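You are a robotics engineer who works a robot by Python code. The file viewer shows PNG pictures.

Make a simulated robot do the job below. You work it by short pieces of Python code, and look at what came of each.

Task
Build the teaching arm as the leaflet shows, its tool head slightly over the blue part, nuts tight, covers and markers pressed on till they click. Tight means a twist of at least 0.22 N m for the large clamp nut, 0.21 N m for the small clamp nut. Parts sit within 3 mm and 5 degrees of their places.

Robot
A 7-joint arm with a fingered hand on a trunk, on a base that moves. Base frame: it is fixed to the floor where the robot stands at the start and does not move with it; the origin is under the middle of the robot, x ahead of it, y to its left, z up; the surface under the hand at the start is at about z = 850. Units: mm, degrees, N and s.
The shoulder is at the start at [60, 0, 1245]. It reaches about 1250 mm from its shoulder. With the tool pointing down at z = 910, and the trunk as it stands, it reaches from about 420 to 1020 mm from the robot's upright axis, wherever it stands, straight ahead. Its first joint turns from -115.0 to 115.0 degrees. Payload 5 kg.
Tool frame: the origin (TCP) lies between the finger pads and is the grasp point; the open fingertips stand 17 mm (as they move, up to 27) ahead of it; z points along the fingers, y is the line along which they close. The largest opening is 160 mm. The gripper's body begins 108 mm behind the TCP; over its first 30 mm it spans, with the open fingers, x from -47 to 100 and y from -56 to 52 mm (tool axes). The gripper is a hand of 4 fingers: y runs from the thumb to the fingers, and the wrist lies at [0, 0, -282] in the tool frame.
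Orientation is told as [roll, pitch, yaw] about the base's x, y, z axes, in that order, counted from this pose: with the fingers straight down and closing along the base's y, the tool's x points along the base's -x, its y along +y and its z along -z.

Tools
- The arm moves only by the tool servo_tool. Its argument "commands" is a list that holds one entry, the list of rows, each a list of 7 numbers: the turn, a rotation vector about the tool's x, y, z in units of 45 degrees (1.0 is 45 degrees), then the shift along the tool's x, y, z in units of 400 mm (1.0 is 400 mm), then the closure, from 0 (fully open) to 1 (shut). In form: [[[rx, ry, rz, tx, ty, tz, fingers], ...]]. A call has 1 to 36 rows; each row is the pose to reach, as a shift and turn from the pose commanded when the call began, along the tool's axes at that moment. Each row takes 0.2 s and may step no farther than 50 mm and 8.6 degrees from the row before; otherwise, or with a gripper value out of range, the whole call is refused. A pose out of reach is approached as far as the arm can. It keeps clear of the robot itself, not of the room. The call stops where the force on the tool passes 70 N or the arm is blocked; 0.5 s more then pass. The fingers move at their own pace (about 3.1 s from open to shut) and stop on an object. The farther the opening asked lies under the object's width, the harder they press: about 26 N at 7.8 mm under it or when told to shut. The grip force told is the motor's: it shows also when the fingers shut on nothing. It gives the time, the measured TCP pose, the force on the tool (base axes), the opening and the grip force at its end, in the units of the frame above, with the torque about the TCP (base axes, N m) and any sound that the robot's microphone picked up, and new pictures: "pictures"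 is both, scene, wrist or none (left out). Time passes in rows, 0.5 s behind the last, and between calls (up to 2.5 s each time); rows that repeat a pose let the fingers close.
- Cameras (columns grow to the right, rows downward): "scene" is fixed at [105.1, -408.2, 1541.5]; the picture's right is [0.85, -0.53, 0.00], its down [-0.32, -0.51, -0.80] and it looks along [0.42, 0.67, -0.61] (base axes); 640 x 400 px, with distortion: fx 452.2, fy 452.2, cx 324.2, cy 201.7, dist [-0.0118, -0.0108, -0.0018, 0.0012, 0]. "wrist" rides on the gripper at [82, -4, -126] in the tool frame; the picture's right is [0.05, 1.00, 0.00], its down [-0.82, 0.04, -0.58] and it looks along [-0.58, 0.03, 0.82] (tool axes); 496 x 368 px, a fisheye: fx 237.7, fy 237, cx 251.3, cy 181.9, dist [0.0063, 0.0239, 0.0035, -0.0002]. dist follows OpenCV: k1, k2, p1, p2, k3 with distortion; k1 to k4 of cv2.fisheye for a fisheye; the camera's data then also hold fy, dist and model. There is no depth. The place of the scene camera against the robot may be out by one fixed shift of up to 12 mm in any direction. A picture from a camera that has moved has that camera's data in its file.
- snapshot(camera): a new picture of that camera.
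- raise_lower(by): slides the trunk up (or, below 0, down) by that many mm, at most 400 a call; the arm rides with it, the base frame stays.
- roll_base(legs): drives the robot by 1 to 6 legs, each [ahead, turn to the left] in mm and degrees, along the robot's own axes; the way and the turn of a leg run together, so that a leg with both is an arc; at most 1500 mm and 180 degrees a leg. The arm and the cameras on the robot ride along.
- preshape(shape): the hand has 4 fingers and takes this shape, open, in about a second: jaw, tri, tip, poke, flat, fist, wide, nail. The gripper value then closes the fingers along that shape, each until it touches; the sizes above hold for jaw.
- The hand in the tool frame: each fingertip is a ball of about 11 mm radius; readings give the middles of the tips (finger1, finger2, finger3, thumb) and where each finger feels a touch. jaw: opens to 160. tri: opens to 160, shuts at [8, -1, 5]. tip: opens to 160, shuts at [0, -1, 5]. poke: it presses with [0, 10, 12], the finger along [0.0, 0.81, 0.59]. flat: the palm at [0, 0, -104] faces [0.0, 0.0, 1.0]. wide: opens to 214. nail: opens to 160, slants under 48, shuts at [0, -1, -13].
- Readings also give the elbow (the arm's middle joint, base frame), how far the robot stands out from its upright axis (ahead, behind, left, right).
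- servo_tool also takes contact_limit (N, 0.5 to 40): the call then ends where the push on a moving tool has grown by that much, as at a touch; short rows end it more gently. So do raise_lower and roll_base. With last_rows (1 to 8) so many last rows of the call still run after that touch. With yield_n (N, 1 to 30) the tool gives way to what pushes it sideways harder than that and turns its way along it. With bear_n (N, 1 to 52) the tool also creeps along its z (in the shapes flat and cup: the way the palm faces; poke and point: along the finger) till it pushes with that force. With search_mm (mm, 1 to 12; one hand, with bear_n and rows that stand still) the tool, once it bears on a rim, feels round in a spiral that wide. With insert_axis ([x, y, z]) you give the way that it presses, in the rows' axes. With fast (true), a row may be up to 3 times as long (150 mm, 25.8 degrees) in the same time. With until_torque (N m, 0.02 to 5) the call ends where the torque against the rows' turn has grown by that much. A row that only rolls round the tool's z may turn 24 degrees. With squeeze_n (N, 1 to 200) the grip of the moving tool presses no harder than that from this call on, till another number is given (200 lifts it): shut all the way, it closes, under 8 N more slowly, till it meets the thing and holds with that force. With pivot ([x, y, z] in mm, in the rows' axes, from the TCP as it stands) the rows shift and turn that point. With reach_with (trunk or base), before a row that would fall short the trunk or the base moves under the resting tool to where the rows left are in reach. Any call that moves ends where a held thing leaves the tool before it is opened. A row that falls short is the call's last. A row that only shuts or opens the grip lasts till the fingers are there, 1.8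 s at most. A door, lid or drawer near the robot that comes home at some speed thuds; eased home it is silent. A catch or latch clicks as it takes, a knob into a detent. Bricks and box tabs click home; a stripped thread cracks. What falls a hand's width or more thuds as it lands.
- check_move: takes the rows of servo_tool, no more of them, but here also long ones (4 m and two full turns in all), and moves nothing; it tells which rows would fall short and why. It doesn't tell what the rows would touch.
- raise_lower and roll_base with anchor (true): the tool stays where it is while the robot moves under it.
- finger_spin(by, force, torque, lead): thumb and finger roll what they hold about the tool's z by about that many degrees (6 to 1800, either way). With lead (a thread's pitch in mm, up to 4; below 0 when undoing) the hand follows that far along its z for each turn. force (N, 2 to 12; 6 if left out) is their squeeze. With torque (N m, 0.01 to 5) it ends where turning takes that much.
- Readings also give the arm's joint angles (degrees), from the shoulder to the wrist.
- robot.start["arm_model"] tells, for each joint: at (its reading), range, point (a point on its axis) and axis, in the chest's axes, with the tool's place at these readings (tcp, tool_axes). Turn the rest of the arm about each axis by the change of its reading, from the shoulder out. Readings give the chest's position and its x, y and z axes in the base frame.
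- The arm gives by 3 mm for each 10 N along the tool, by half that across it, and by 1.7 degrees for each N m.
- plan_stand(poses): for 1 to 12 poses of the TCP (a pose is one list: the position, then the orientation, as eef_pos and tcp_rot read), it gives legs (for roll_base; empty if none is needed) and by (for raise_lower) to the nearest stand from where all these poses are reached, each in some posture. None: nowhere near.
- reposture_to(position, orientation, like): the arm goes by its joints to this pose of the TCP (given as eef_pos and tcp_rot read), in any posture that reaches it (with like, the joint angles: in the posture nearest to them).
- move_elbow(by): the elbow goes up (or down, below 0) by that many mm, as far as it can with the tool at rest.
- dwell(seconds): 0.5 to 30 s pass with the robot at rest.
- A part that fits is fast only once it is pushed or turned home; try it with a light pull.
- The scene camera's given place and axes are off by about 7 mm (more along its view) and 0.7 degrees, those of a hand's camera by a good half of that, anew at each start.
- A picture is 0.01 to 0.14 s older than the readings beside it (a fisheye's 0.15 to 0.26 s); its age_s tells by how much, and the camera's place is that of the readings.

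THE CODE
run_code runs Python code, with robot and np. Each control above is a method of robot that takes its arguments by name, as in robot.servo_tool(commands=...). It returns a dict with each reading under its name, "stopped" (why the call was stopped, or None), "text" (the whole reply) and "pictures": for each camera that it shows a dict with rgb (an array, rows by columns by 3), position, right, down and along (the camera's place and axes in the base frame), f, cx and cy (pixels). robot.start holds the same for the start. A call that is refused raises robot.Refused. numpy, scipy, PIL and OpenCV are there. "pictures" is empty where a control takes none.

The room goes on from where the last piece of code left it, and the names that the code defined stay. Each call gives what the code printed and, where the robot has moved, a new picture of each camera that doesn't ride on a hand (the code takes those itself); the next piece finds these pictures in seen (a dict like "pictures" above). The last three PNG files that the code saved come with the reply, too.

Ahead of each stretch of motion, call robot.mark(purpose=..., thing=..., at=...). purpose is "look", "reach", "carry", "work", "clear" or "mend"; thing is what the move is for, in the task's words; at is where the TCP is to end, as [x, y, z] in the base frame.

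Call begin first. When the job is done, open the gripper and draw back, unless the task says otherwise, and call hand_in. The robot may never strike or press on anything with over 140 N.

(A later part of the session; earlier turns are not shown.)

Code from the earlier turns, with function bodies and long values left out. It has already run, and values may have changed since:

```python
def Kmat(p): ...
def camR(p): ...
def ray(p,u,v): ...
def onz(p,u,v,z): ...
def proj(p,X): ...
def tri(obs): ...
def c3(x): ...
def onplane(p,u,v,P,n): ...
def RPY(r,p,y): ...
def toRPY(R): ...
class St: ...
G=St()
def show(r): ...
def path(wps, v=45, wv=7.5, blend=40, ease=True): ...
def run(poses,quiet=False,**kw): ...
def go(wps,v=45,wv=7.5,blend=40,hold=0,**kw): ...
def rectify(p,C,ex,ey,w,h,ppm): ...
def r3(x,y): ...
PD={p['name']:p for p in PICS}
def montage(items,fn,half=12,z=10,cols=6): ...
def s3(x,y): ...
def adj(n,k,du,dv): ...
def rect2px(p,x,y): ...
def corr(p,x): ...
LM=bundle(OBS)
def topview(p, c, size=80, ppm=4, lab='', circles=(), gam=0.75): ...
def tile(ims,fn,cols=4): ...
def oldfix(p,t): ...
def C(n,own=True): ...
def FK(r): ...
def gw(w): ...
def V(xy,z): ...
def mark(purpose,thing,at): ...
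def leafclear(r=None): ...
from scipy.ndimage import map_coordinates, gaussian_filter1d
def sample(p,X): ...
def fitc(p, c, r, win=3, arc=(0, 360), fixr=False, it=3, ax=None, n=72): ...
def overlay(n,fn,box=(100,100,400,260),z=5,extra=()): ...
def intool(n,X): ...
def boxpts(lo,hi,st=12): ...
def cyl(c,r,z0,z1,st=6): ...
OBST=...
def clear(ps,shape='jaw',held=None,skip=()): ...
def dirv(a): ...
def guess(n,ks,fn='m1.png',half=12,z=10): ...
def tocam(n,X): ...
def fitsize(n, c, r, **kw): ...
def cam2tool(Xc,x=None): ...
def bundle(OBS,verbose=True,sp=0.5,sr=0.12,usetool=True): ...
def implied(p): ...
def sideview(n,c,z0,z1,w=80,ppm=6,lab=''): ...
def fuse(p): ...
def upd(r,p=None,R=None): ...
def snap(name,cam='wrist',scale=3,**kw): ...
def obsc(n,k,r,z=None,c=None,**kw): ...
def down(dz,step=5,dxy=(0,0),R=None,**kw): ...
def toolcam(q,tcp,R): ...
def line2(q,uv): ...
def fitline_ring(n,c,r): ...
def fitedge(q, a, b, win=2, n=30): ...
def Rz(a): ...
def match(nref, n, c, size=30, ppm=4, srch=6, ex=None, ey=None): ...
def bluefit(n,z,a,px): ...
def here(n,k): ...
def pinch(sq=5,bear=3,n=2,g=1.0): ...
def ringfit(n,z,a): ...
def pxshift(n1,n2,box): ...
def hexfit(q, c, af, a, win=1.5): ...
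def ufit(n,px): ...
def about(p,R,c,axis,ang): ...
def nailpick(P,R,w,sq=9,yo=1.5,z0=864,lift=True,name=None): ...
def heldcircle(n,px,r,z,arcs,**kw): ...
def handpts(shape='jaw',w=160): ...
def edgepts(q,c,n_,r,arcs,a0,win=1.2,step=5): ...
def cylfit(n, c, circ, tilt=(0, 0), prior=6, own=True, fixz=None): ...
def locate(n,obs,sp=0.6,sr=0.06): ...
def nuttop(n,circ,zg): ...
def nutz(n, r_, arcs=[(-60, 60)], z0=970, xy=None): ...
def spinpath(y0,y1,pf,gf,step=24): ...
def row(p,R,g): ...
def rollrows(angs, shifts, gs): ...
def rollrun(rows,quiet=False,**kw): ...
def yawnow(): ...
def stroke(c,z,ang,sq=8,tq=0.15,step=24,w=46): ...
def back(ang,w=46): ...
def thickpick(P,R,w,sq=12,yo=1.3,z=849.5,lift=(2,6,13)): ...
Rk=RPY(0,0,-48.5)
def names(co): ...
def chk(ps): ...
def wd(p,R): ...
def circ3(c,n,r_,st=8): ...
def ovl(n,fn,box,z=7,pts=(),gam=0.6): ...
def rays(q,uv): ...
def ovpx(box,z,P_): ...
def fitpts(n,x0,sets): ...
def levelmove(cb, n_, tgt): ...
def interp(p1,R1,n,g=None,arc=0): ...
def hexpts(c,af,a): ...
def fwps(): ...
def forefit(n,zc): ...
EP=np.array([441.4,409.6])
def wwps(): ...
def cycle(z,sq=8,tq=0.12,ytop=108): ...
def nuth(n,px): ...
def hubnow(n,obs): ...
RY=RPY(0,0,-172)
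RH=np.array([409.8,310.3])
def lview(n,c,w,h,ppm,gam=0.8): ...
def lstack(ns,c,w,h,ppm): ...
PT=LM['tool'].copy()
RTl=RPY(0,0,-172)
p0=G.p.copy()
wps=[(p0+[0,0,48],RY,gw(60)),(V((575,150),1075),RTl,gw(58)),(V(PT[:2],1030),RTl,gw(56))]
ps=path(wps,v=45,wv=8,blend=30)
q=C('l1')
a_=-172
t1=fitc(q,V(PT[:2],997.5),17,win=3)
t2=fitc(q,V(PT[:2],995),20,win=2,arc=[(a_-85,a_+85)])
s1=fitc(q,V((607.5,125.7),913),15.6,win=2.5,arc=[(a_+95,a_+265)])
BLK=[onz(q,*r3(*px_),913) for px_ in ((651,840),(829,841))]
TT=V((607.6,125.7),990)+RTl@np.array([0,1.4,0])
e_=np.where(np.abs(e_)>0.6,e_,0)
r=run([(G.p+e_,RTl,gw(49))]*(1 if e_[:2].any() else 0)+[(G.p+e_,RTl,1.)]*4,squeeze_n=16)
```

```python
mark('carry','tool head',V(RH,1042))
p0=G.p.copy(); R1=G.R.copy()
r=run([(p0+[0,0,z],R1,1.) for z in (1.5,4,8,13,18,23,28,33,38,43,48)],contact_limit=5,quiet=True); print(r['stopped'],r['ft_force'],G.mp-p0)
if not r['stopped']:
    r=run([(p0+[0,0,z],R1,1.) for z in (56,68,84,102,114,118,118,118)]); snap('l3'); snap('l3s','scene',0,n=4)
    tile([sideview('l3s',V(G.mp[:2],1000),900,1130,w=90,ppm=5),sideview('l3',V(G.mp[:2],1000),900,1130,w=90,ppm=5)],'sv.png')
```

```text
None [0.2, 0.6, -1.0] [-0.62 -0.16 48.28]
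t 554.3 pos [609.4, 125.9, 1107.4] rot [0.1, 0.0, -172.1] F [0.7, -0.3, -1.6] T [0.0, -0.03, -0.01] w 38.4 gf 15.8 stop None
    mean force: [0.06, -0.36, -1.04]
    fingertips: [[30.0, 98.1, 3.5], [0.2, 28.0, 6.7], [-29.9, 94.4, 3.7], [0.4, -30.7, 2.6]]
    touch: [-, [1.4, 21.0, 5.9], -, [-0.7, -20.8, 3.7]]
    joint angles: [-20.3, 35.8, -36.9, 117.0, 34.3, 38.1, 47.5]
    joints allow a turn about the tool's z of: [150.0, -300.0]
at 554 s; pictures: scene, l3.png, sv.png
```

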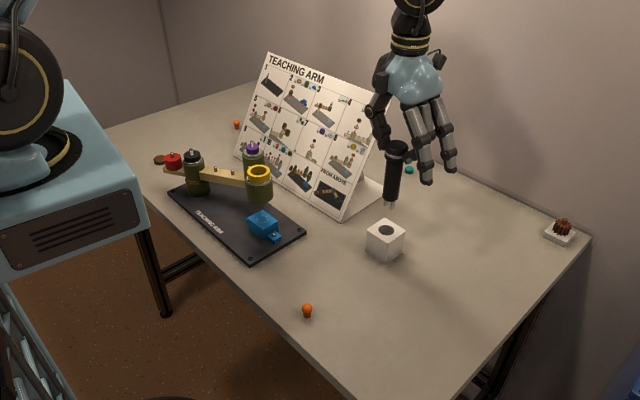

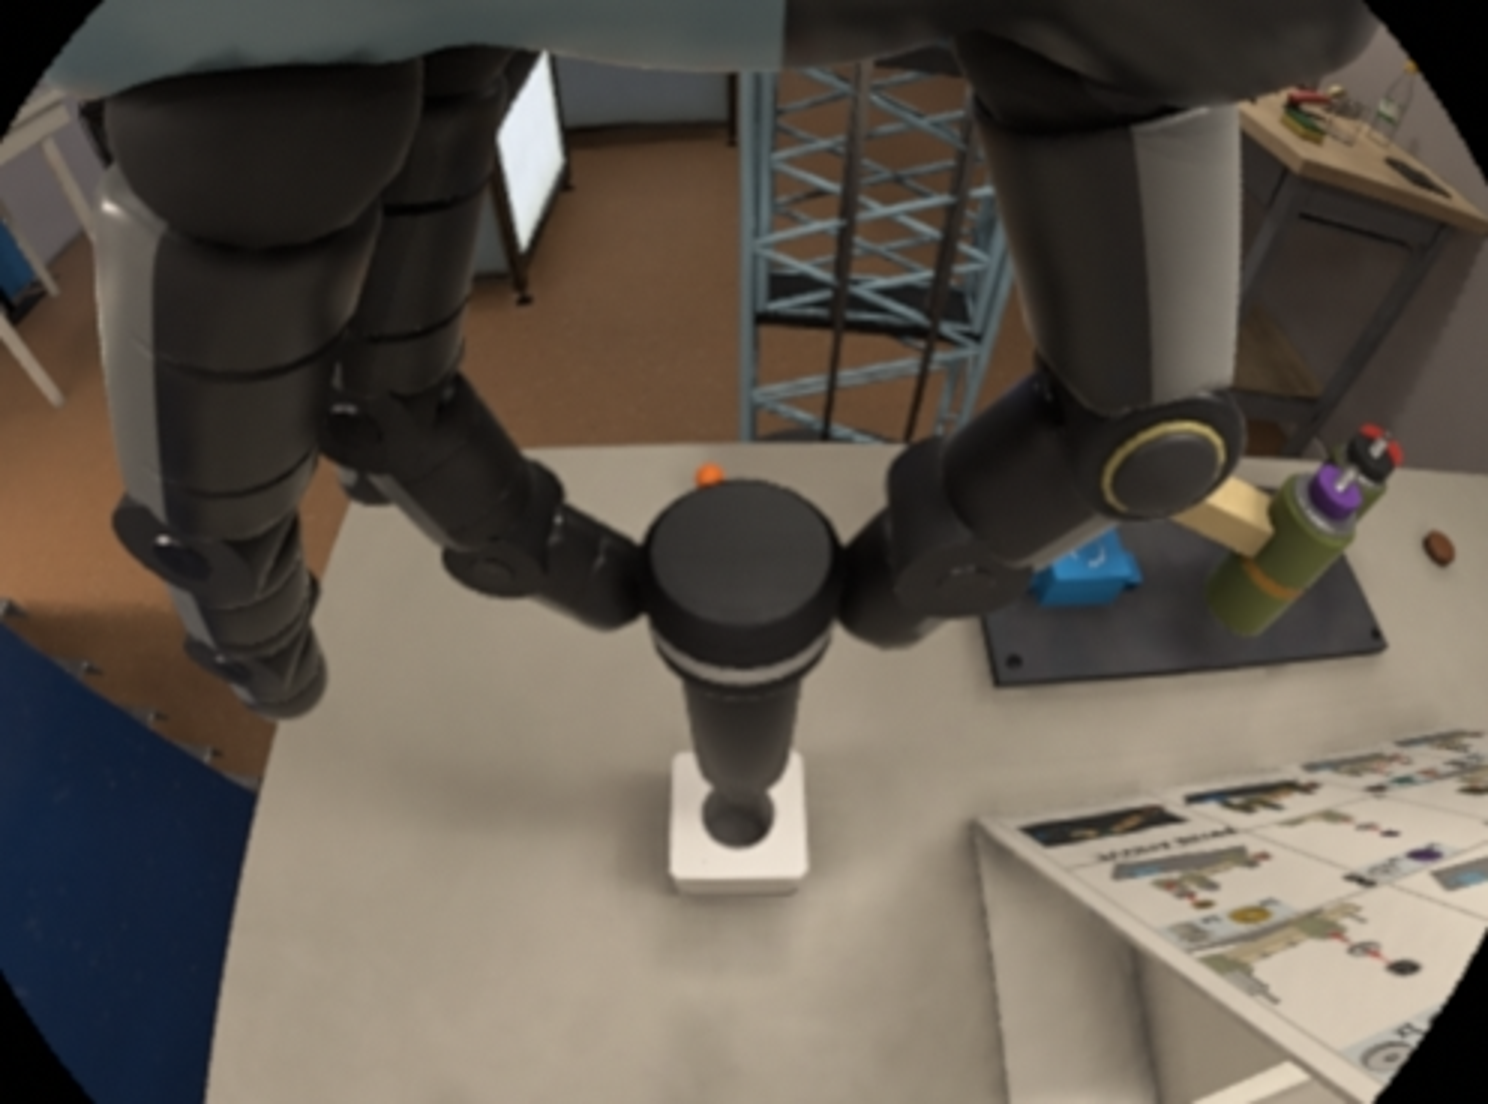

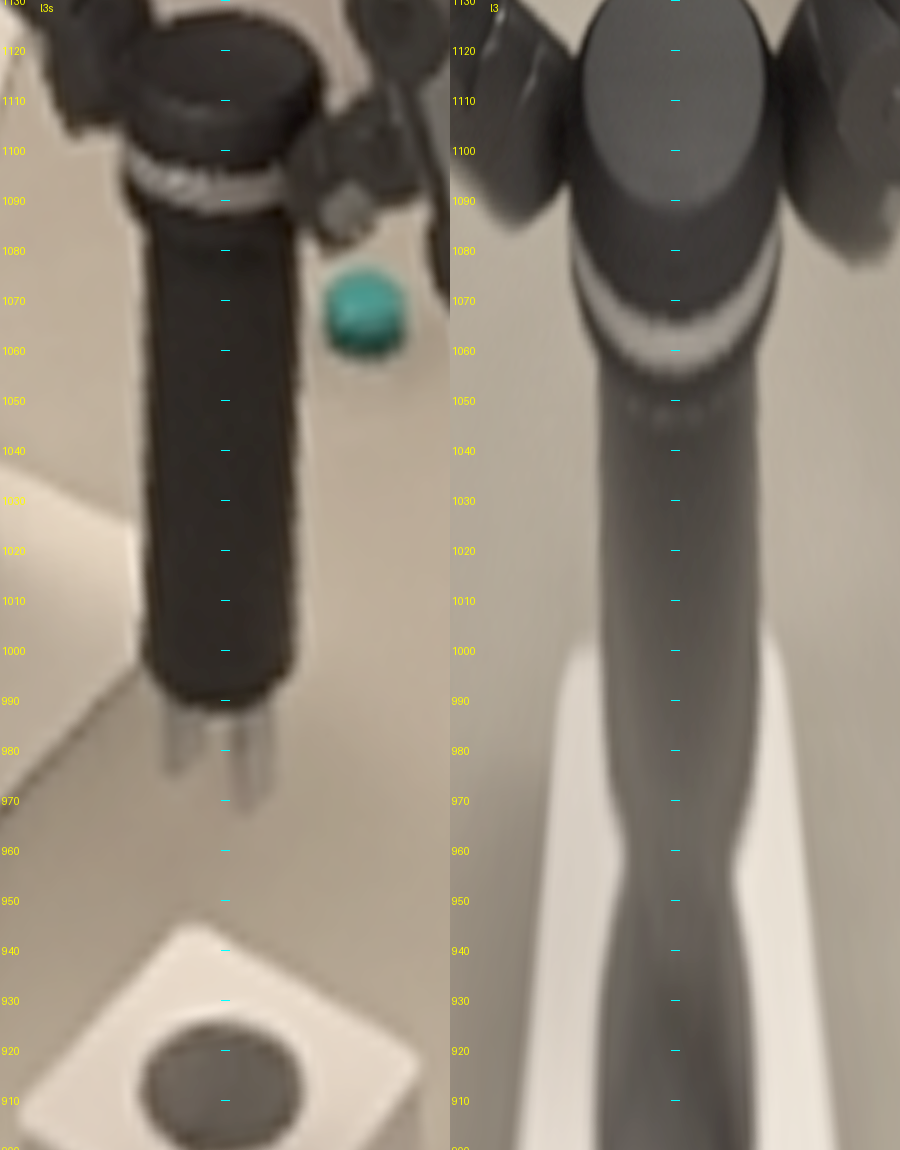

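```python
LM.pop('tool'); OBST['stand']=boxpts([573,91,851],[643,161,913]); OBST.pop('tool')
RH=np.array([409.4,309.9]); RTl=RPY(0,0,-171.5)
HT=V(RH,1138)-RTl@np.array([-0.3,-1.6,0])
wps=[(V((600,130),1172),RTl,1.),(V(HT[:2]+[12,-12],1176),RTl,1.),(HT+[0,0,30],RTl,1.)]
ps=path(wps,v=36,wv=7,blend=35)+[(HT+[0,0,z],RTl,1.) for z in (27,21,13,6,1.5,0,0,0)]
heldT=np.r_[cyl((0,-1),16,0,107),cyl((0,-1),12,107,133)]
print(clear(ps[:-8],'tip',held=heldT),[np.round(a) for a,b,_ in ps[-12:-7]],min(wd(a,b) for a,b,_ in ps))
r=run(ps); snap('l4'); snap('l4s','scene',0,n=4)
tile([sideview('l4s',V(RH,1080),980,1170,w=90,ppm=5),sideview('l4',V(RH,1080),980,1170,w=90,ppm=5)],'sv.png')
```

```text
{'epost': 75, 'fore': 10, 'stand': 80} [array([ 459.,  262., 1175.]), array([ 435.,  284., 1175.]), array([ 416.,  302., 1172.]), array([ 410.,  308., 1168.]), array([ 410.,  308., 1165.])] 404.676596218637
t 558.2 pos [408.4, 306.6, 1137.9] rot [-0.1, -0.3, -171.1] F [0.4, -0.5, -1.4] T [0.03, 0.03, 0.02] w 38.4 gf 16.2 stop None
    mean force: [0.48, 0.26, -1.38]
    fingertips: [[30.0, 98.1, 3.5], [0.2, 28.0, 6.7], [-29.9, 94.4, 3.7], [0.4, -30.7, 2.6]]
    touch: [-, [1.4, 20.5, 5.7], -, [-1.1, -20.9, 3.7]]
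    joint angles: [-52.7, 18.1, -41.4, 141.0, 26.2, 28.0, 74.8]
    joints allow a turn about the tool's z of: [140.0, -340.0]
at 558 s; pictures: scene, l4.png, sv.png
```

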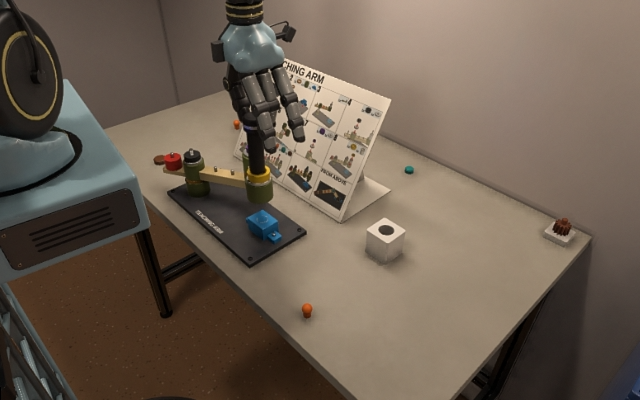

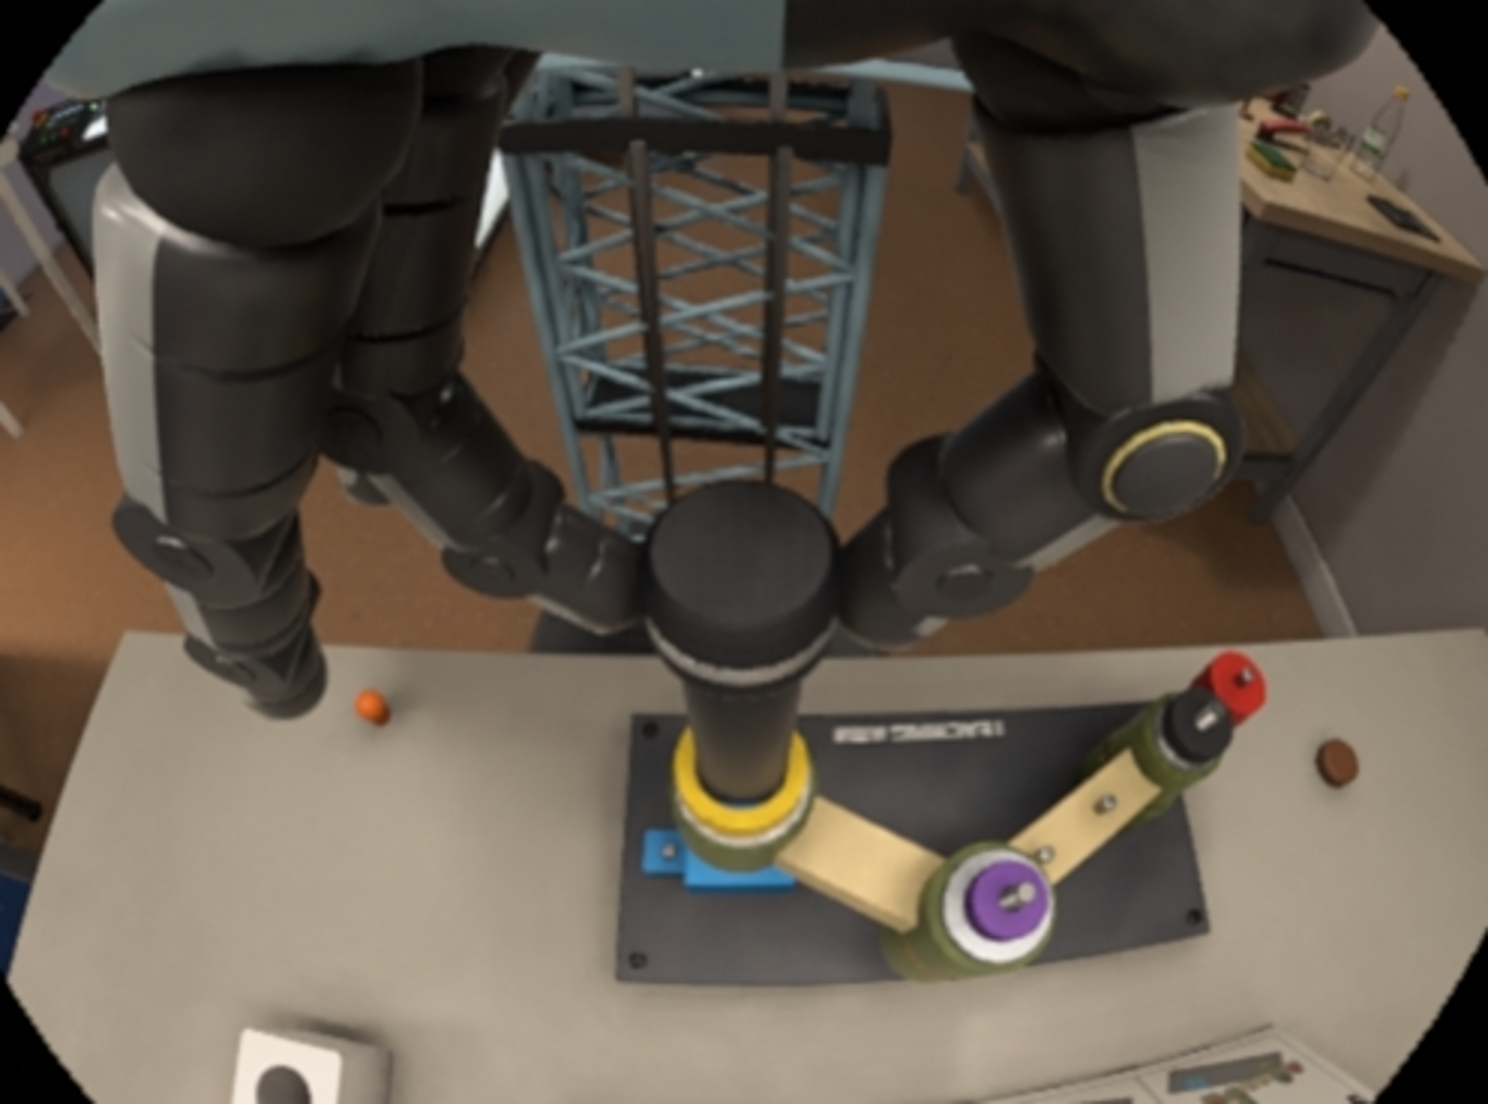

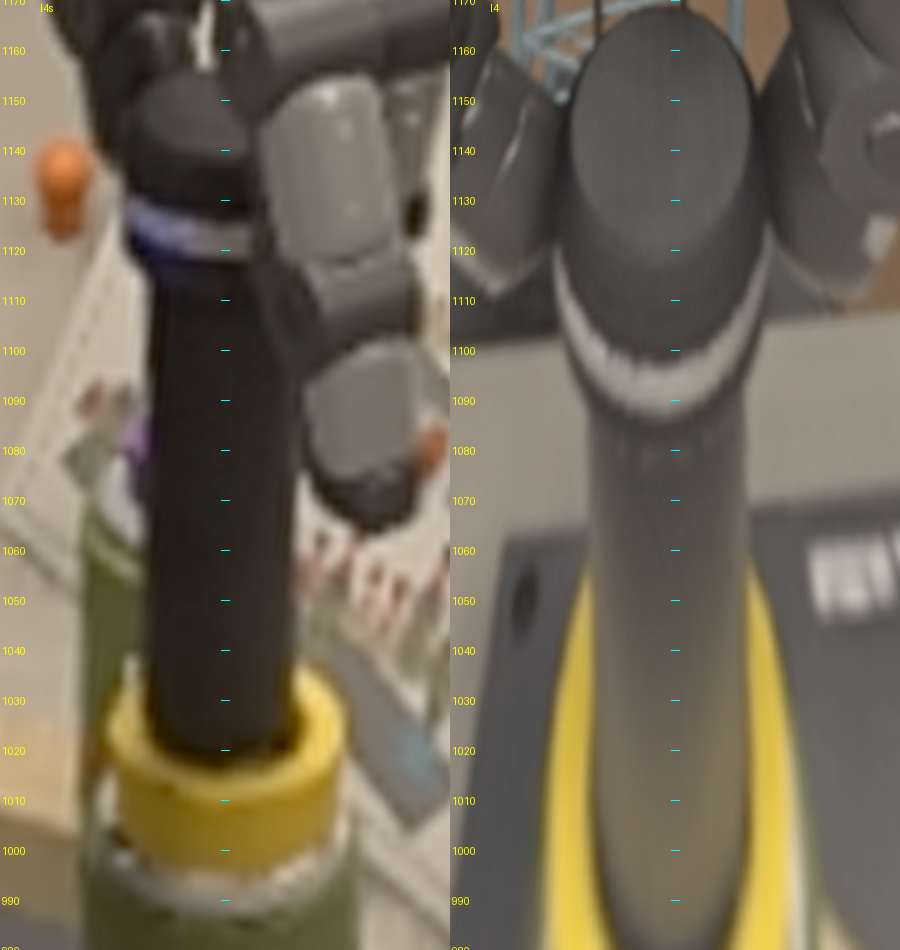

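```python
q=hubnow('l4',{'sc3':(638,960),'sc2':(1194,916),'sc4':(650,729),'pin2':(668,851),'estud':(1026,891),'or2':(370,705),'pinA':(1107,802)})
def sideedges(n,c,z,xs,hw=2.5):
    q=C(n); d=V(c,0)-q['position']; d[2]=0; d/=np.linalg.norm(d); ex=np.array([d[1],-d[0],0]); out=[]
    for x0 in xs:
        t=x0+np.arange(-hw,hw+.01,0.05); X=V(c,0)+ex*t[None,:,None]+np.array([0,0,1.])*(z+np.linspace(-3,3,9))[:,None,None]
        I=np.sqrt(np.maximum(sample(q,X),0)).mean(0); g_=np.linalg.norm(gaussian_filter1d(I,6,axis=0,order=1,mode='nearest'),axis=1); w_=np.maximum(g_-0.7*g_.max(),0); out.append((t*w_).sum()/w_.sum())
    return round((out[0]+out[1])/2,2),round(out[1]-out[0],2)
for z in (1034,1045,1060,1085): print('scene',z,sideedges('l4s',RH,z,(-16,14)))
print('scene yellow',sideedges('l4s',RH,1022,(-23,24)),'hub',sideedges('l4s',RH,985,(-28,27)))
for z in (1025,1040,1060,1080): print('wrist',z,sideedges('l4',RH,z,(-17,15)))
print('wrist head',sideedges('l4',RH,1125,(-23.5,18.5)))
yy=fitc(q,V(RH,1025.3),22.9,win=1.5,arc=[(-172+70,-172+130),(-172+230,-172+290)]); yi=fitc(q,V(RH,1025.3),16.35,win=1.5,arc=[(-172+110,-172+250)],fixr=True); print(yy,yi)
sb=fitc(q,V(RH,G.mp[2]-107.4),15.5,win=1.2,arc=[(-172+110,-172+250)],fixr=True); print('shaft bottom',sb)
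print(fitc(q,V(G.mp[:2],G.mp[2]+8.2),18,win=3),G.mp)
tile([topview(q,V(RH,1025.3),size=64,ppm=11,circles=(16.35,22.9)),topview(C('l4s'),V(RH,1025.3),size=64,ppm=11,circles=(16.35,22.9))],'tv.png')
```

```text
DP [-0.08  0.56 -0.33 -0.05 -0.03  0.03] {'sc3': np.float64(0.2), 'sc2': np.float64(0.1), 'sc4': np.float64(0.1), 'pin2': np.float64(0.5), 'estud': np.float64(0.3), 'or2': np.float64(0.3), 'pinA': np.float64(0.4)}
scene 1034 (np.float64(-1.43), np.float64(30.27))
scene 1045 (np.float64(-0.9), np.float64(30.42))
scene 1060 (np.float64(-1.16), np.float64(29.83))
scene 1085 (np.float64(0.43), np.float64(31.24))
scene yellow (np.float64(0.38), np.float64(46.95)) hub (np.float64(-0.69), np.float64(55.27))
wrist 1025 (np.float64(-0.7), np.float64(32.46))
wrist 1040 (np.float64(-0.79), np.float64(31.12))
wrist 1060 (np.float64(-0.98), np.float64(33.89))
wrist 1080 (np.float64(-1.39), np.float64(31.09))
wrist head (np.float64(-2.71), np.float64(41.82))
(array([ 409.96,  309.25, 1025.3 ]), 23.19, 0.21) (array([ 409.45,  309.18, 1025.3 ]), 16.35, 0.1)
shaft bottom (array([ 411.84,  309.45, 1030.54]), 15.5, 0.16)
(array([ 406.17,  306.72, 1146.14]), 18.21, 0.13) [ 409.01  307.36 1137.94]
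at 558 s; pictures: tv.png
```

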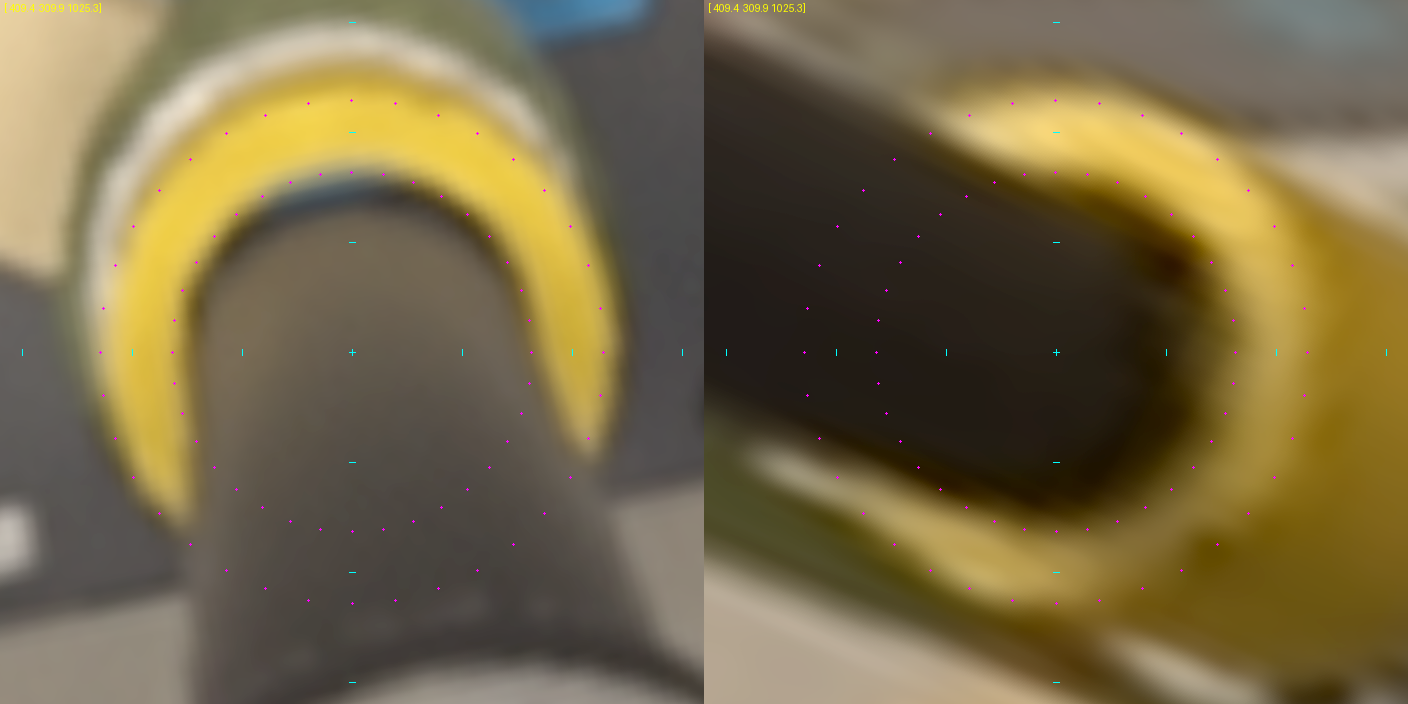

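```python
cb=V((408.4,309.2),G.p[2]-107.4); n_=np.array([0,0,1.])-0.019*dirv(98); n_/=np.linalg.norm(n_)
p1,R1,an_=levelmove(cb,n_,cb+1.0*dirv(8)); print(p1-G.p,toRPY(R1),an_)
rows=[(p1+[0,0,-0.3],R1,1.)]+[(p1-[0,0,d_],R1,1.) for d_ in (1.2,2.5,4,5.5,7,9,12,15,18,20,22,24,27,31,36,41,46,51,56,61,66,71,76,81,86,90,93,95.5,98,100,102)]
r=run(rows,contact_limit=3); print(G.mp,G.mp-p1); snap('l5')
```

```text
[0.71 2.16 0.02] [   1.04   -0.25 -171.03] 1.088488841864694
t 565.1 pos [410.4, 309.4, 1041.6] rot [1.1, 0.0, -171.3] F [-0.3, 0.4, 1.5] T [0.05, 0.03, -0.03] w 38.4 gf 16.3 stop stopped in row 32: the force on the tool changed by as much as was asked; the commanded pose now lies on the row's line, as far along as the tool got
    fingertips: [[30.0, 98.1, 3.5], [0.2, 28.0, 6.7], [-29.9, 94.4, 3.7], [0.4, -30.7, 2.6]]
    touch: [-, [1.1, 21.1, 6.2], -, [-1.1, -20.6, 4.3]]
    joint angles: [-36.2, 29.7, -22.3, 141.6, 42.3, 14.6, 60.9]
    joints allow a turn about the tool's z of: [140.0, -340.0]
    stopped in row 32: the force on the tool changed by as much as was asked; the commanded pose now lies on the row's line, as far along as the tool got
[ 410.27  308.66 1041.11] [  0.55  -0.86 -96.85]
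at 565 s; pictures: scene, l5.png
```

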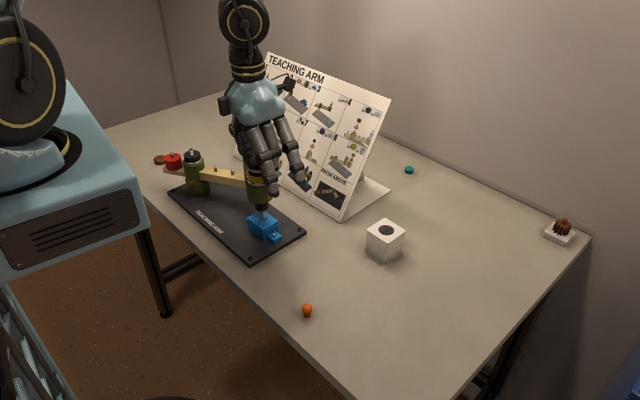

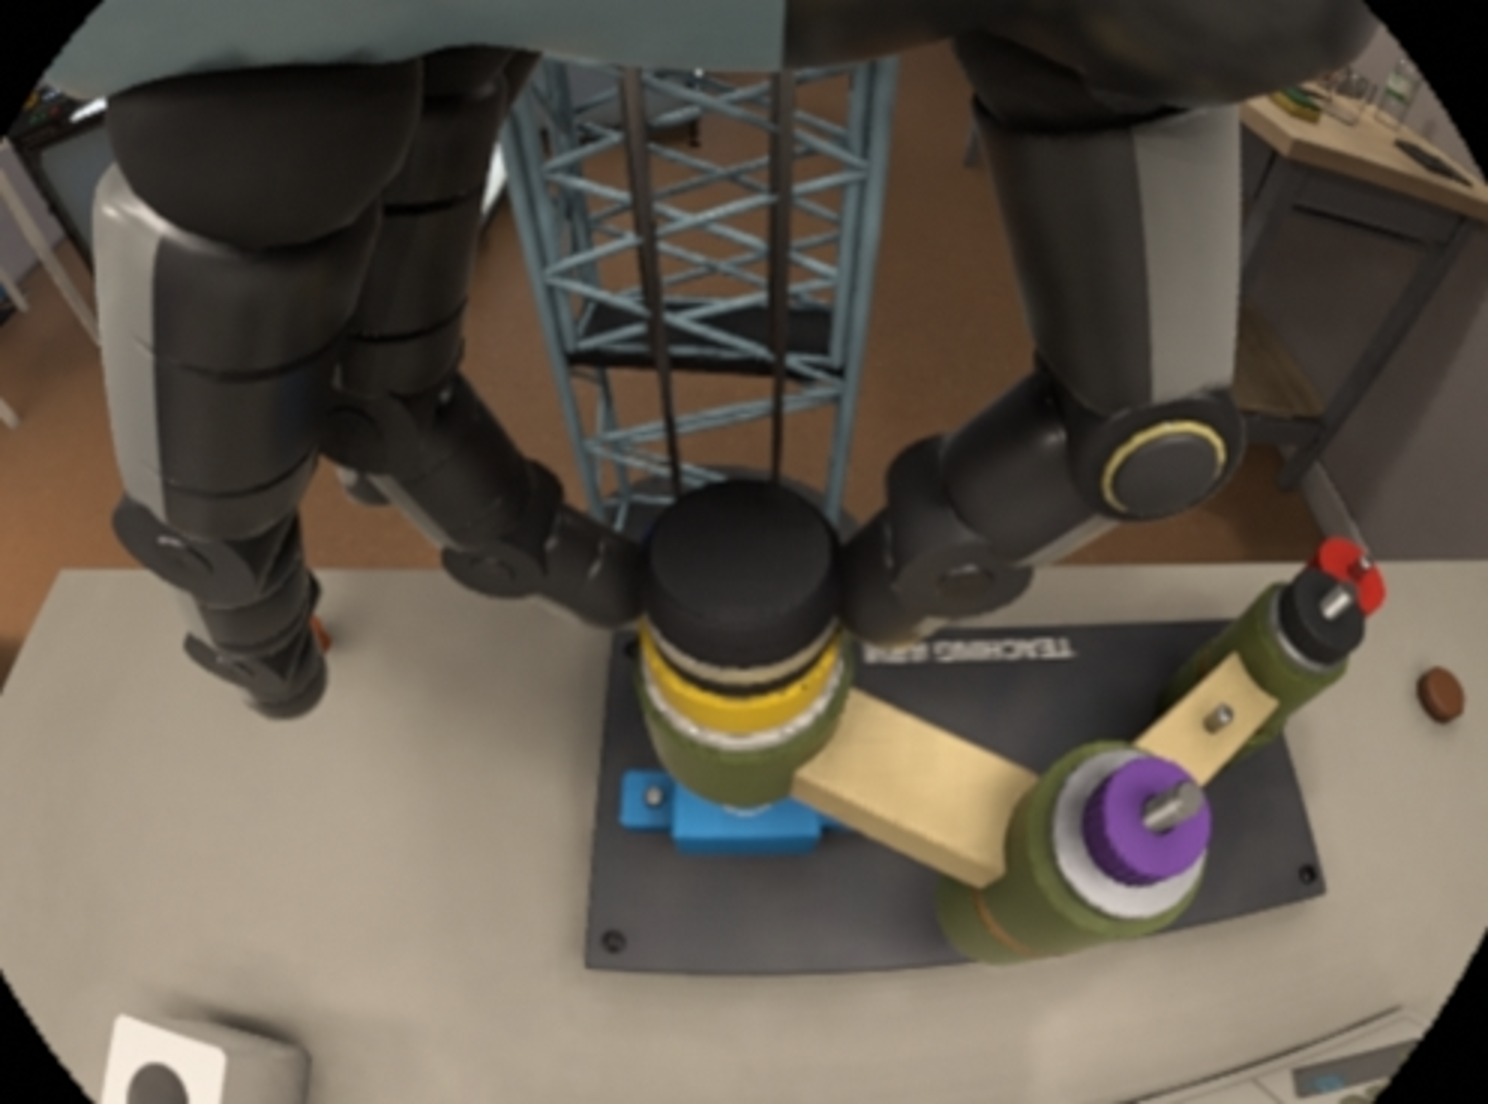

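```python
OBST['fore']=np.r_[cyl(RH,28,960,1003),cyl(RH,25,1003,1009),cyl(RH,23,1009,1025),cyl(RH,21,1025,1052),cyl(RH,16,908,960),np.concatenate([cyl(EP+(RH-EP)*t,15,965,983) for t in (0.35,0.5,0.65)])]
PO=LM['or2']; RO=RPY(0,0,-100); p0=G.p.copy(); R1=G.R.copy()
wps=[(p0+[0,0,52],R1,gw(56)),(V((440,185),1085),RPY(0,0,-145),gw(48)),(V((415,75),985),RPY(0,0,-115),gw(40)),(V(PO[:2],935),RO,gw(36)),(V(PO[:2],910),RO,gw(34))]
ps=path(wps,v=42,wv=7.5,blend=30)
for a,b,g_ in ps: print(a.round(0),toRPY(b)[2].round(0),round(wd(a,b)),clear([(a,b,g_)],'tip'))
chk(ps+[(V(PO[:2],876),RO,gw(34))])
print(clear([(V(LM['pinB'][:2],z),Rk,gw(30)) for z in (958,975,1000)],'tip'),clear([(V(LM['pinA'][:2],z),Rk,gw(30)) for z in (958,975,1000)],'tip'))
tile([sideview(n_,V(PO[:2],865),845,890,w=45,ppm=10) for n_ in ('e7','k1','l2')],'sv.png')
```

```text
[ 410.  309. 1063.] -171.0 400 {'epost': 49, 'fore': 2}
[ 414.  294. 1090.] -169.0 399 {'epost': 65, 'fore': 23}
[ 421.  263. 1090.] -161.0 397 {'epost': 89, 'fore': 22}
[ 430.  229. 1088.] -154.0 398 {'epost': 118, 'fore': 21}
[ 436.  194. 1083.] -147.0 402 {'fore': 39}
[ 435.  165. 1067.] -140.0 400 {'fore': 60}
[ 429.  138. 1043.] -132.0 396 {'fore': 86}
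[ 423.  111. 1018.] -125.0 395 {'fore': 113, 'stand': 116}
[417.  87. 995.] -118.0 397 {'or2': 100, 'fore': 113, 'stand': 106}
[404.  72. 970.] -110.0 393 {'or2': 74, 'fore': 115, 'stand': 86}
[387.  66. 946.] -103.0 386 {'or2': 50, 'stand': 70}
[379.  63. 922.] -100.0 387 {'or2': 26, 'stand': 62}
[379.  63. 910.] -100.0 391 {'or2': 15, 'stand': 57}
every row is in reach
fingertips at the last pose, as now bent (base frame): [[479.0, 75.0, 871.0], [405.0, 58.0, 869.0], [466.0, 17.0, 871.0], [347.0, 68.0, 872.0]]
{'leaflet': 41, 'post': 35, 'blue': 88, 'link': 8, 'epost': 1, 'plate': 77, 'reds': 96, 'fore': 42, 'foot': 111} {'leaflet': 59, 'post': 4, 'link': 8, 'epost': 36, 'plate': 77, 'reds': 52, 'fore': 76, 'foot': 113}
at 565 s; pictures: scene, sv.png
```

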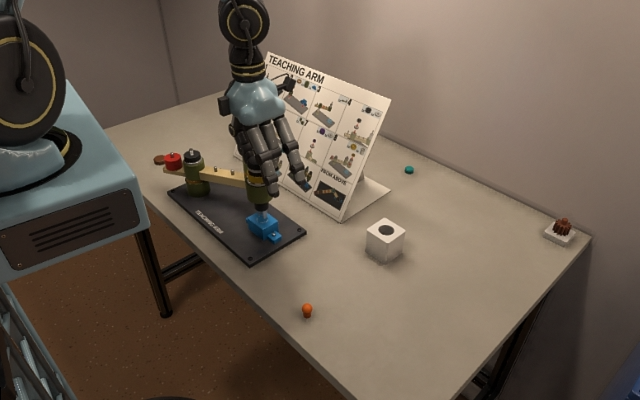

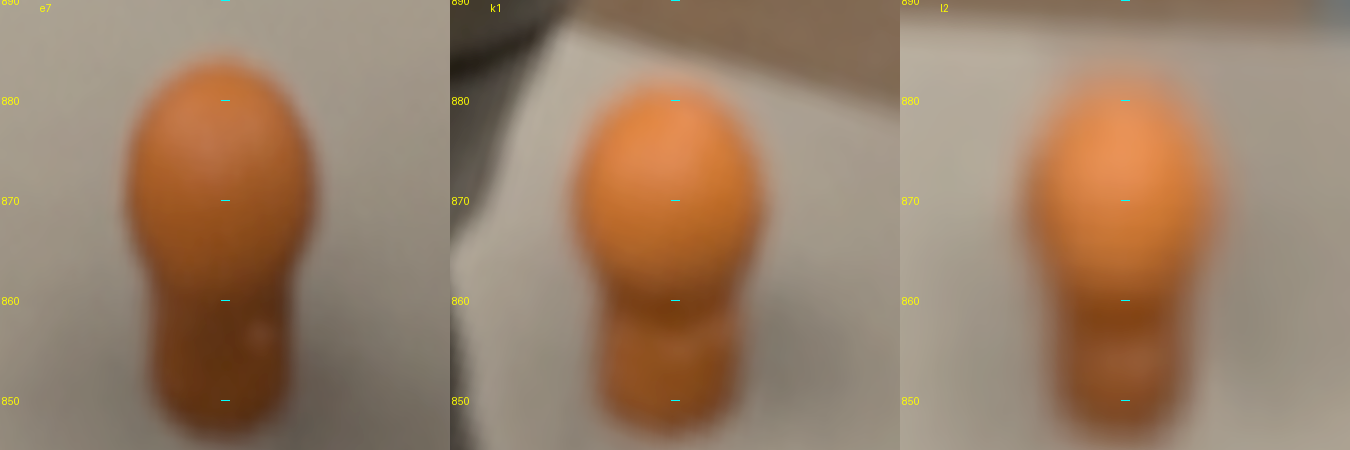

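```python
mark('clear','tool head',p0+[0,0,52])
r=run([(p0+[0,0,0.5],R1,gw(56))]*3+[(p0+[0,0,10],R1,gw(56))],quiet=True); print(r['grip_width'])
mark('reach','orange marker',V(PO[:2],876))
wps[0]=(p0+[0,0,56],R1,gw(56))
ps=path(wps,v=42,wv=7.5,blend=22); print([np.round(a) for a,b,_ in ps[:3]])
r=run(ps+[ps[-1]]*2); snap('m1')
def ballfit(n,c,r_,arc=[(0,360)],win=2,fixr=False):
    q=C(n); d=np.array(c,float)-q['position']; d/=np.linalg.norm(d); ex=np.cross([0,0,1.],d); ex/=np.linalg.norm(ex); ey=np.cross(d,ex)
    if ey[2]<0: ey=-ey
    return fitc(q,c,r_,win=win,arc=arc,ax=(ex,ey),fixr=fixr)
bf=ballfit('m1',V(PO[:2],870.5),9.8,arc=[(-40,220)],win=3); q=C('m1'); print(bf,onz(q,*proj(q,bf[0])[0],870.5))
sf=fitc(q,V(PO[:2],851),7.2,win=2.5,arc=[(-100+100,-100+260)],fixr=True); print(sf)
```

```text
55.5
[array([ 410.,  308., 1073.]), array([ 414.,  293., 1095.]), array([ 422.,  260., 1092.])]
t 571.1 pos [377.5, 65.0, 909.7] rot [0.1, -0.1, -100.0] F [0.1, 0.1, 0.4] T [-0.01, 0.01, -0.01] w 33.8 gf 0.1 stop None
    mean force: [0.12, -0.32, -0.09]
    fingertips: [[29.5, 123.3, -13.3], [-0.2, 26.9, 5.3], [-30.4, 124.4, -14.7], [-0.2, -29.7, 3.8]]
    joint angles: [-4.9, 52.4, -27.4, 142.7, 117.6, 24.2, -117.9]
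    joints allow a turn about the tool's z of: [340.0, -70.0]
(array([378.66,  62.4 , 871.  ]), 9.81, 0.08) [378.63  62.14 870.5 ]
(array([378.53,  61.92, 851.  ]), 7.2, 0.04)
at 571 s; pictures: scene, m1.png
```

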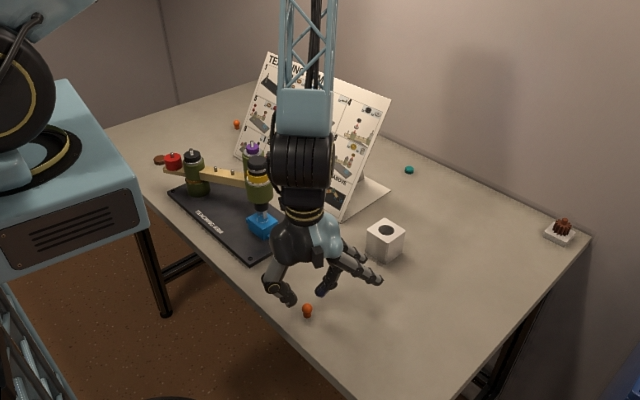

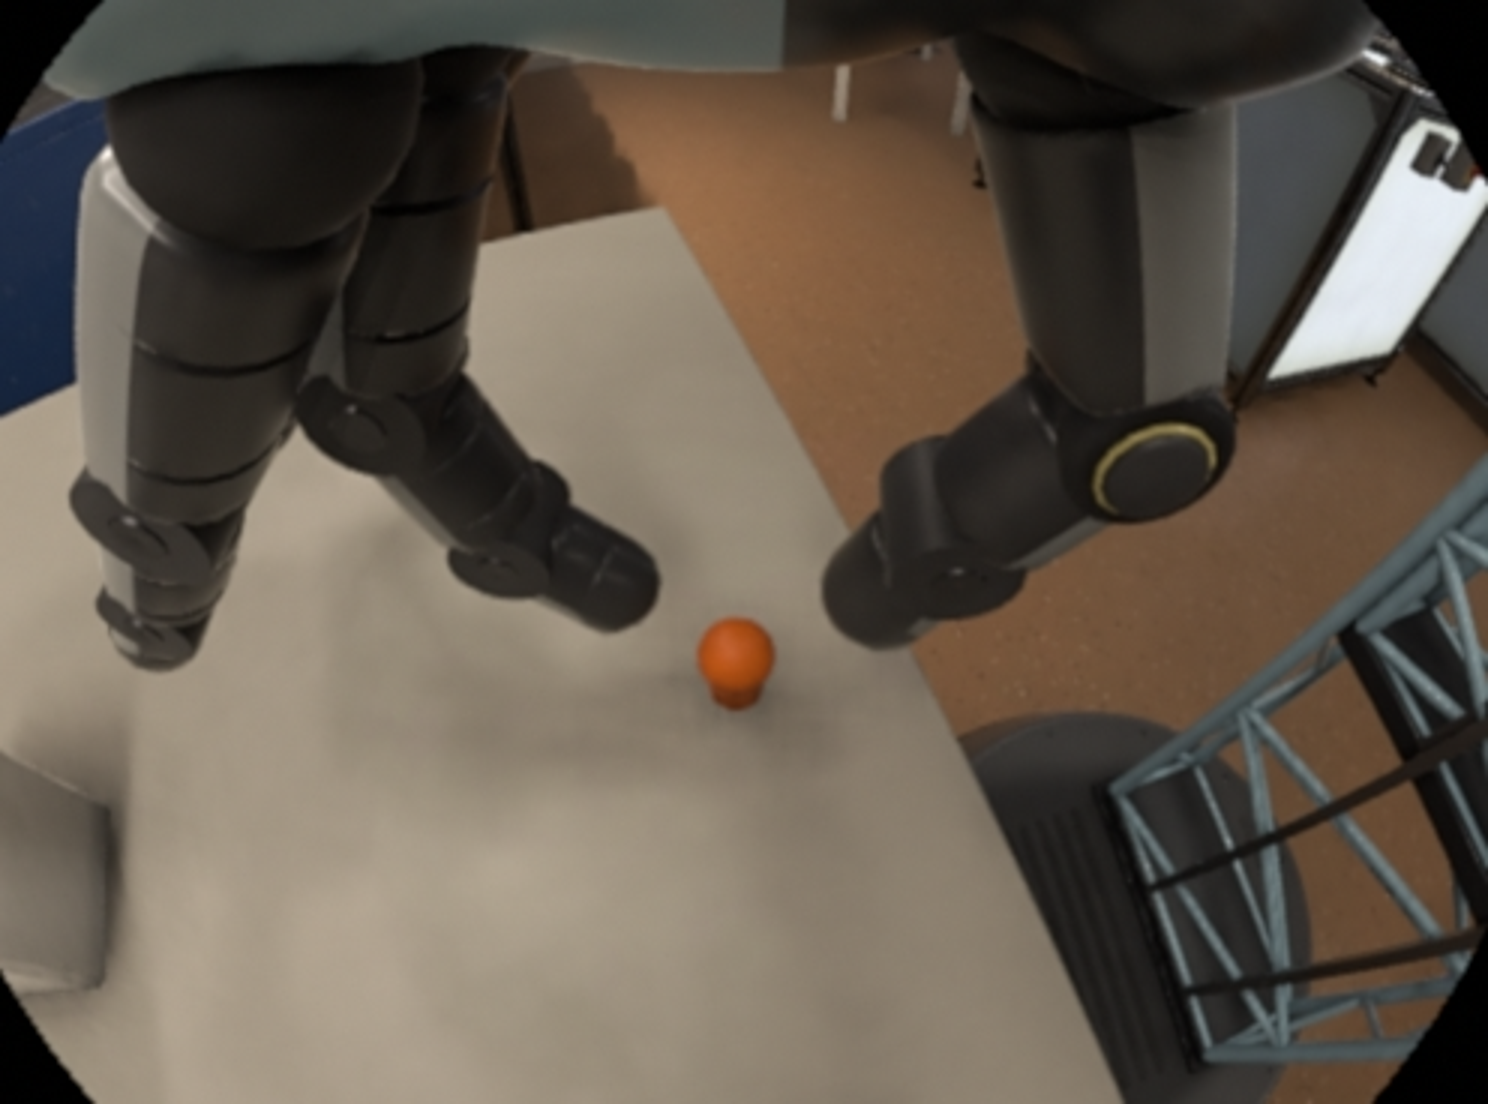

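```python
POn=np.array([378.6,62.1]); TO=V(POn,875.6)+RO@np.array([0,1.4,0])
r=run([(V(TO[:2],z),RO,gw(w_)) for z,w_ in ((904,31),(896,28),(888,27),(882,27),(877.5,27),(875.6,27),(875.6,27),(875.6,27))],contact_limit=2.5,quiet=True); e_=TO-G.mp; print(e_,RO.T@e_,r['stopped']); show(r)
snap('m2'); q=C('m2'); bf=ballfit('m2',V(POn,870.6),9.8,arc=[(20,160)],win=2.5,fixr=True); Bc=onz(q,*proj(q,bf[0])[0],870.6); print(Bc,intool('m2',Bc))
```

```text
[-0.61 -0.1   0.07] [-0.21 -0.58 -0.07] None
t 573.3 pos [380.7, 63.3, 875.4] rot [0.1, -0.1, -100.0] F [0.3, -1.2, -0.6] T [-0.03, -0.03, 0.01] w 26.9 gf 0.0 stop None
    mean force: [-0.55, -0.09, -0.05]
    fingertips: [[29.8, 124.4, -14.7], [0.4, 24.3, 6.2], [-30.4, 124.4, -14.7], [-0.4, -26.2, 3.7]]
    joint angles: [-5.2, 58.1, -27.1, 140.4, 122.8, 27.2, -121.2]
    joints allow a turn about the tool's z of: [340.0, -80.0]
[378.91  61.91 870.6 ] [-0.46 -1.05  5.11]
at 573 s; pictures: scene, m2.png
```

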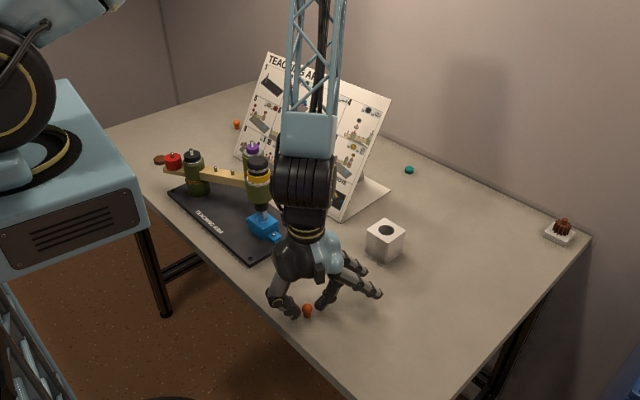

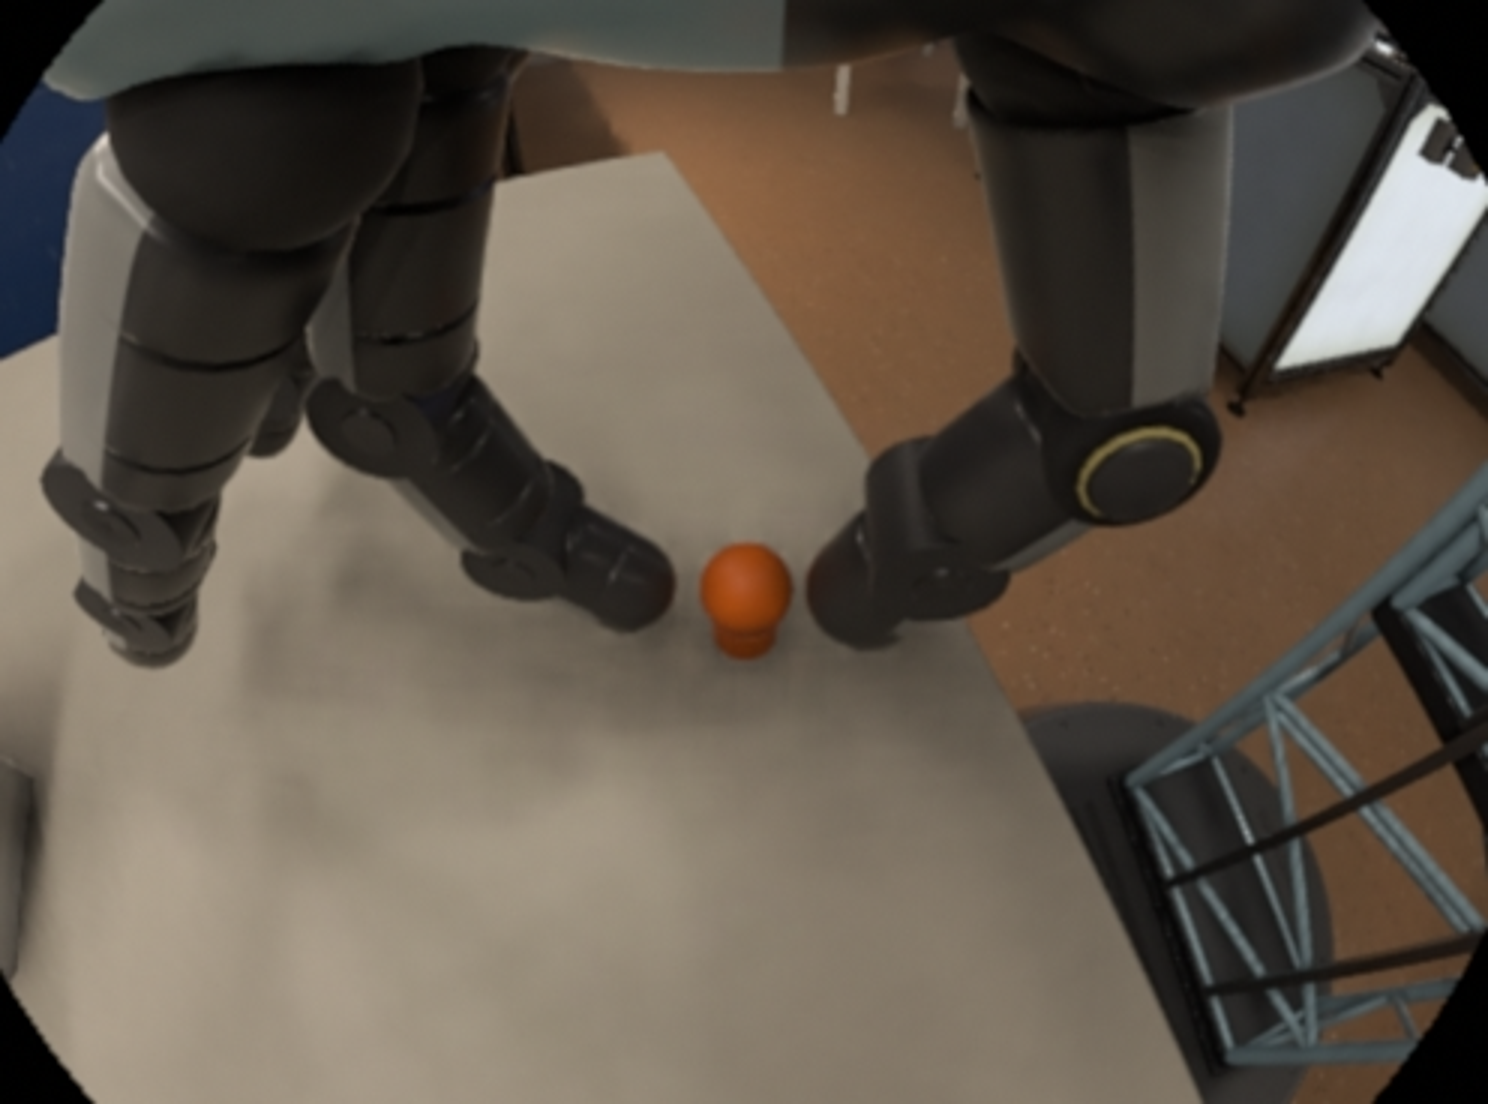

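```python
r=run([(G.p.copy(),G.R.copy(),1.)]*4,squeeze_n=14); snap('m3',scale=0)
if r['grip_width']>10:
    mark('carry','orange marker',V(LM['pinB'][:2],958))
    p0=G.p.copy(); r=run([(p0+[0,0,z],RO,1.) for z in (1,3,8,18,30,30)]); snap('m4')
def markerfit(n):
    p_=PD[n]; q=C(n); a_=toRPY(p_['R'])[2]; c0=p_['tcp']+p_['R']@np.array([0,-1,5.]); 
    bf=ballfit(n,c0,9.8,arc=[(35,145)],win=2.5,fixr=True); Bc=onz(q,*proj(q,bf[0])[0],q['position'][2]-DZM)
    sf=fitc(q,Bc-[0,0,19.6],7.2,win=2.5,arc=[(a_+100,a_+260)],fixr=True); return Bc,sf[0]
DZM=C('m2')['position'][2]-870.6
for n_ in ('m2','m3','m4'):
    Bc,Sc=markerfit(n_); print(n_,intool(n_,Bc),intool(n_,Sc))
```

```text
t 575.1 pos [380.6, 63.3, 875.4] rot [0.1, -0.1, -100.0] F [-0.5, 0.4, 0.3] T [-0.01, -0.03, 0.03] w 15.9 gf 14.1 stop None
    mean force: [-0.23, 0.16, 0.11]
    fingertips: [[29.5, 100.9, 2.4], [-0.7, 18.1, 5.5], [-29.6, 102.5, 0.3], [0.7, -19.1, 3.4]]
    touch: [-, [0.5, 10.0, 4.3], -, [0.2, -8.9, 4.2]]
    joint angles: [-5.2, 58.1, -27.1, 140.4, 122.8, 27.2, -121.2]
    joints allow a turn about the tool's z of: [340.0, -80.0]
t 576.5 pos [379.7, 62.0, 906.2] rot [-0.4, 0.1, -100.0] F [-0.4, 0.4, 1.0] T [-0.01, -0.01, 0.03] w 15.9 gf 13.8 stop None
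    fingertips: [[29.7, 94.3, 4.0], [-0.7, 18.1, 5.5], [-30.2, 100.6, 2.9], [0.7, -19.1, 3.4]]
    touch: [-, [-0.6, 9.2, 4.2], -, [-1.2, -8.7, 4.0]]
    joint angles: [-3.8, 52.8, -26.7, 142.0, 116.9, 23.7, -117.7]
    joints allow a turn about the tool's z of: [340.0, -70.0]
m2 [-0.45 -1.08  5.11] [-0.63 -1.05 24.71]
m3 [-0.73  1.07  5.12] [-0.84  1.5  24.72]
m4 [-0.5   1.09  4.82] [-0.67  1.54 24.41]
at 577 s; pictures: scene, m4.png
```

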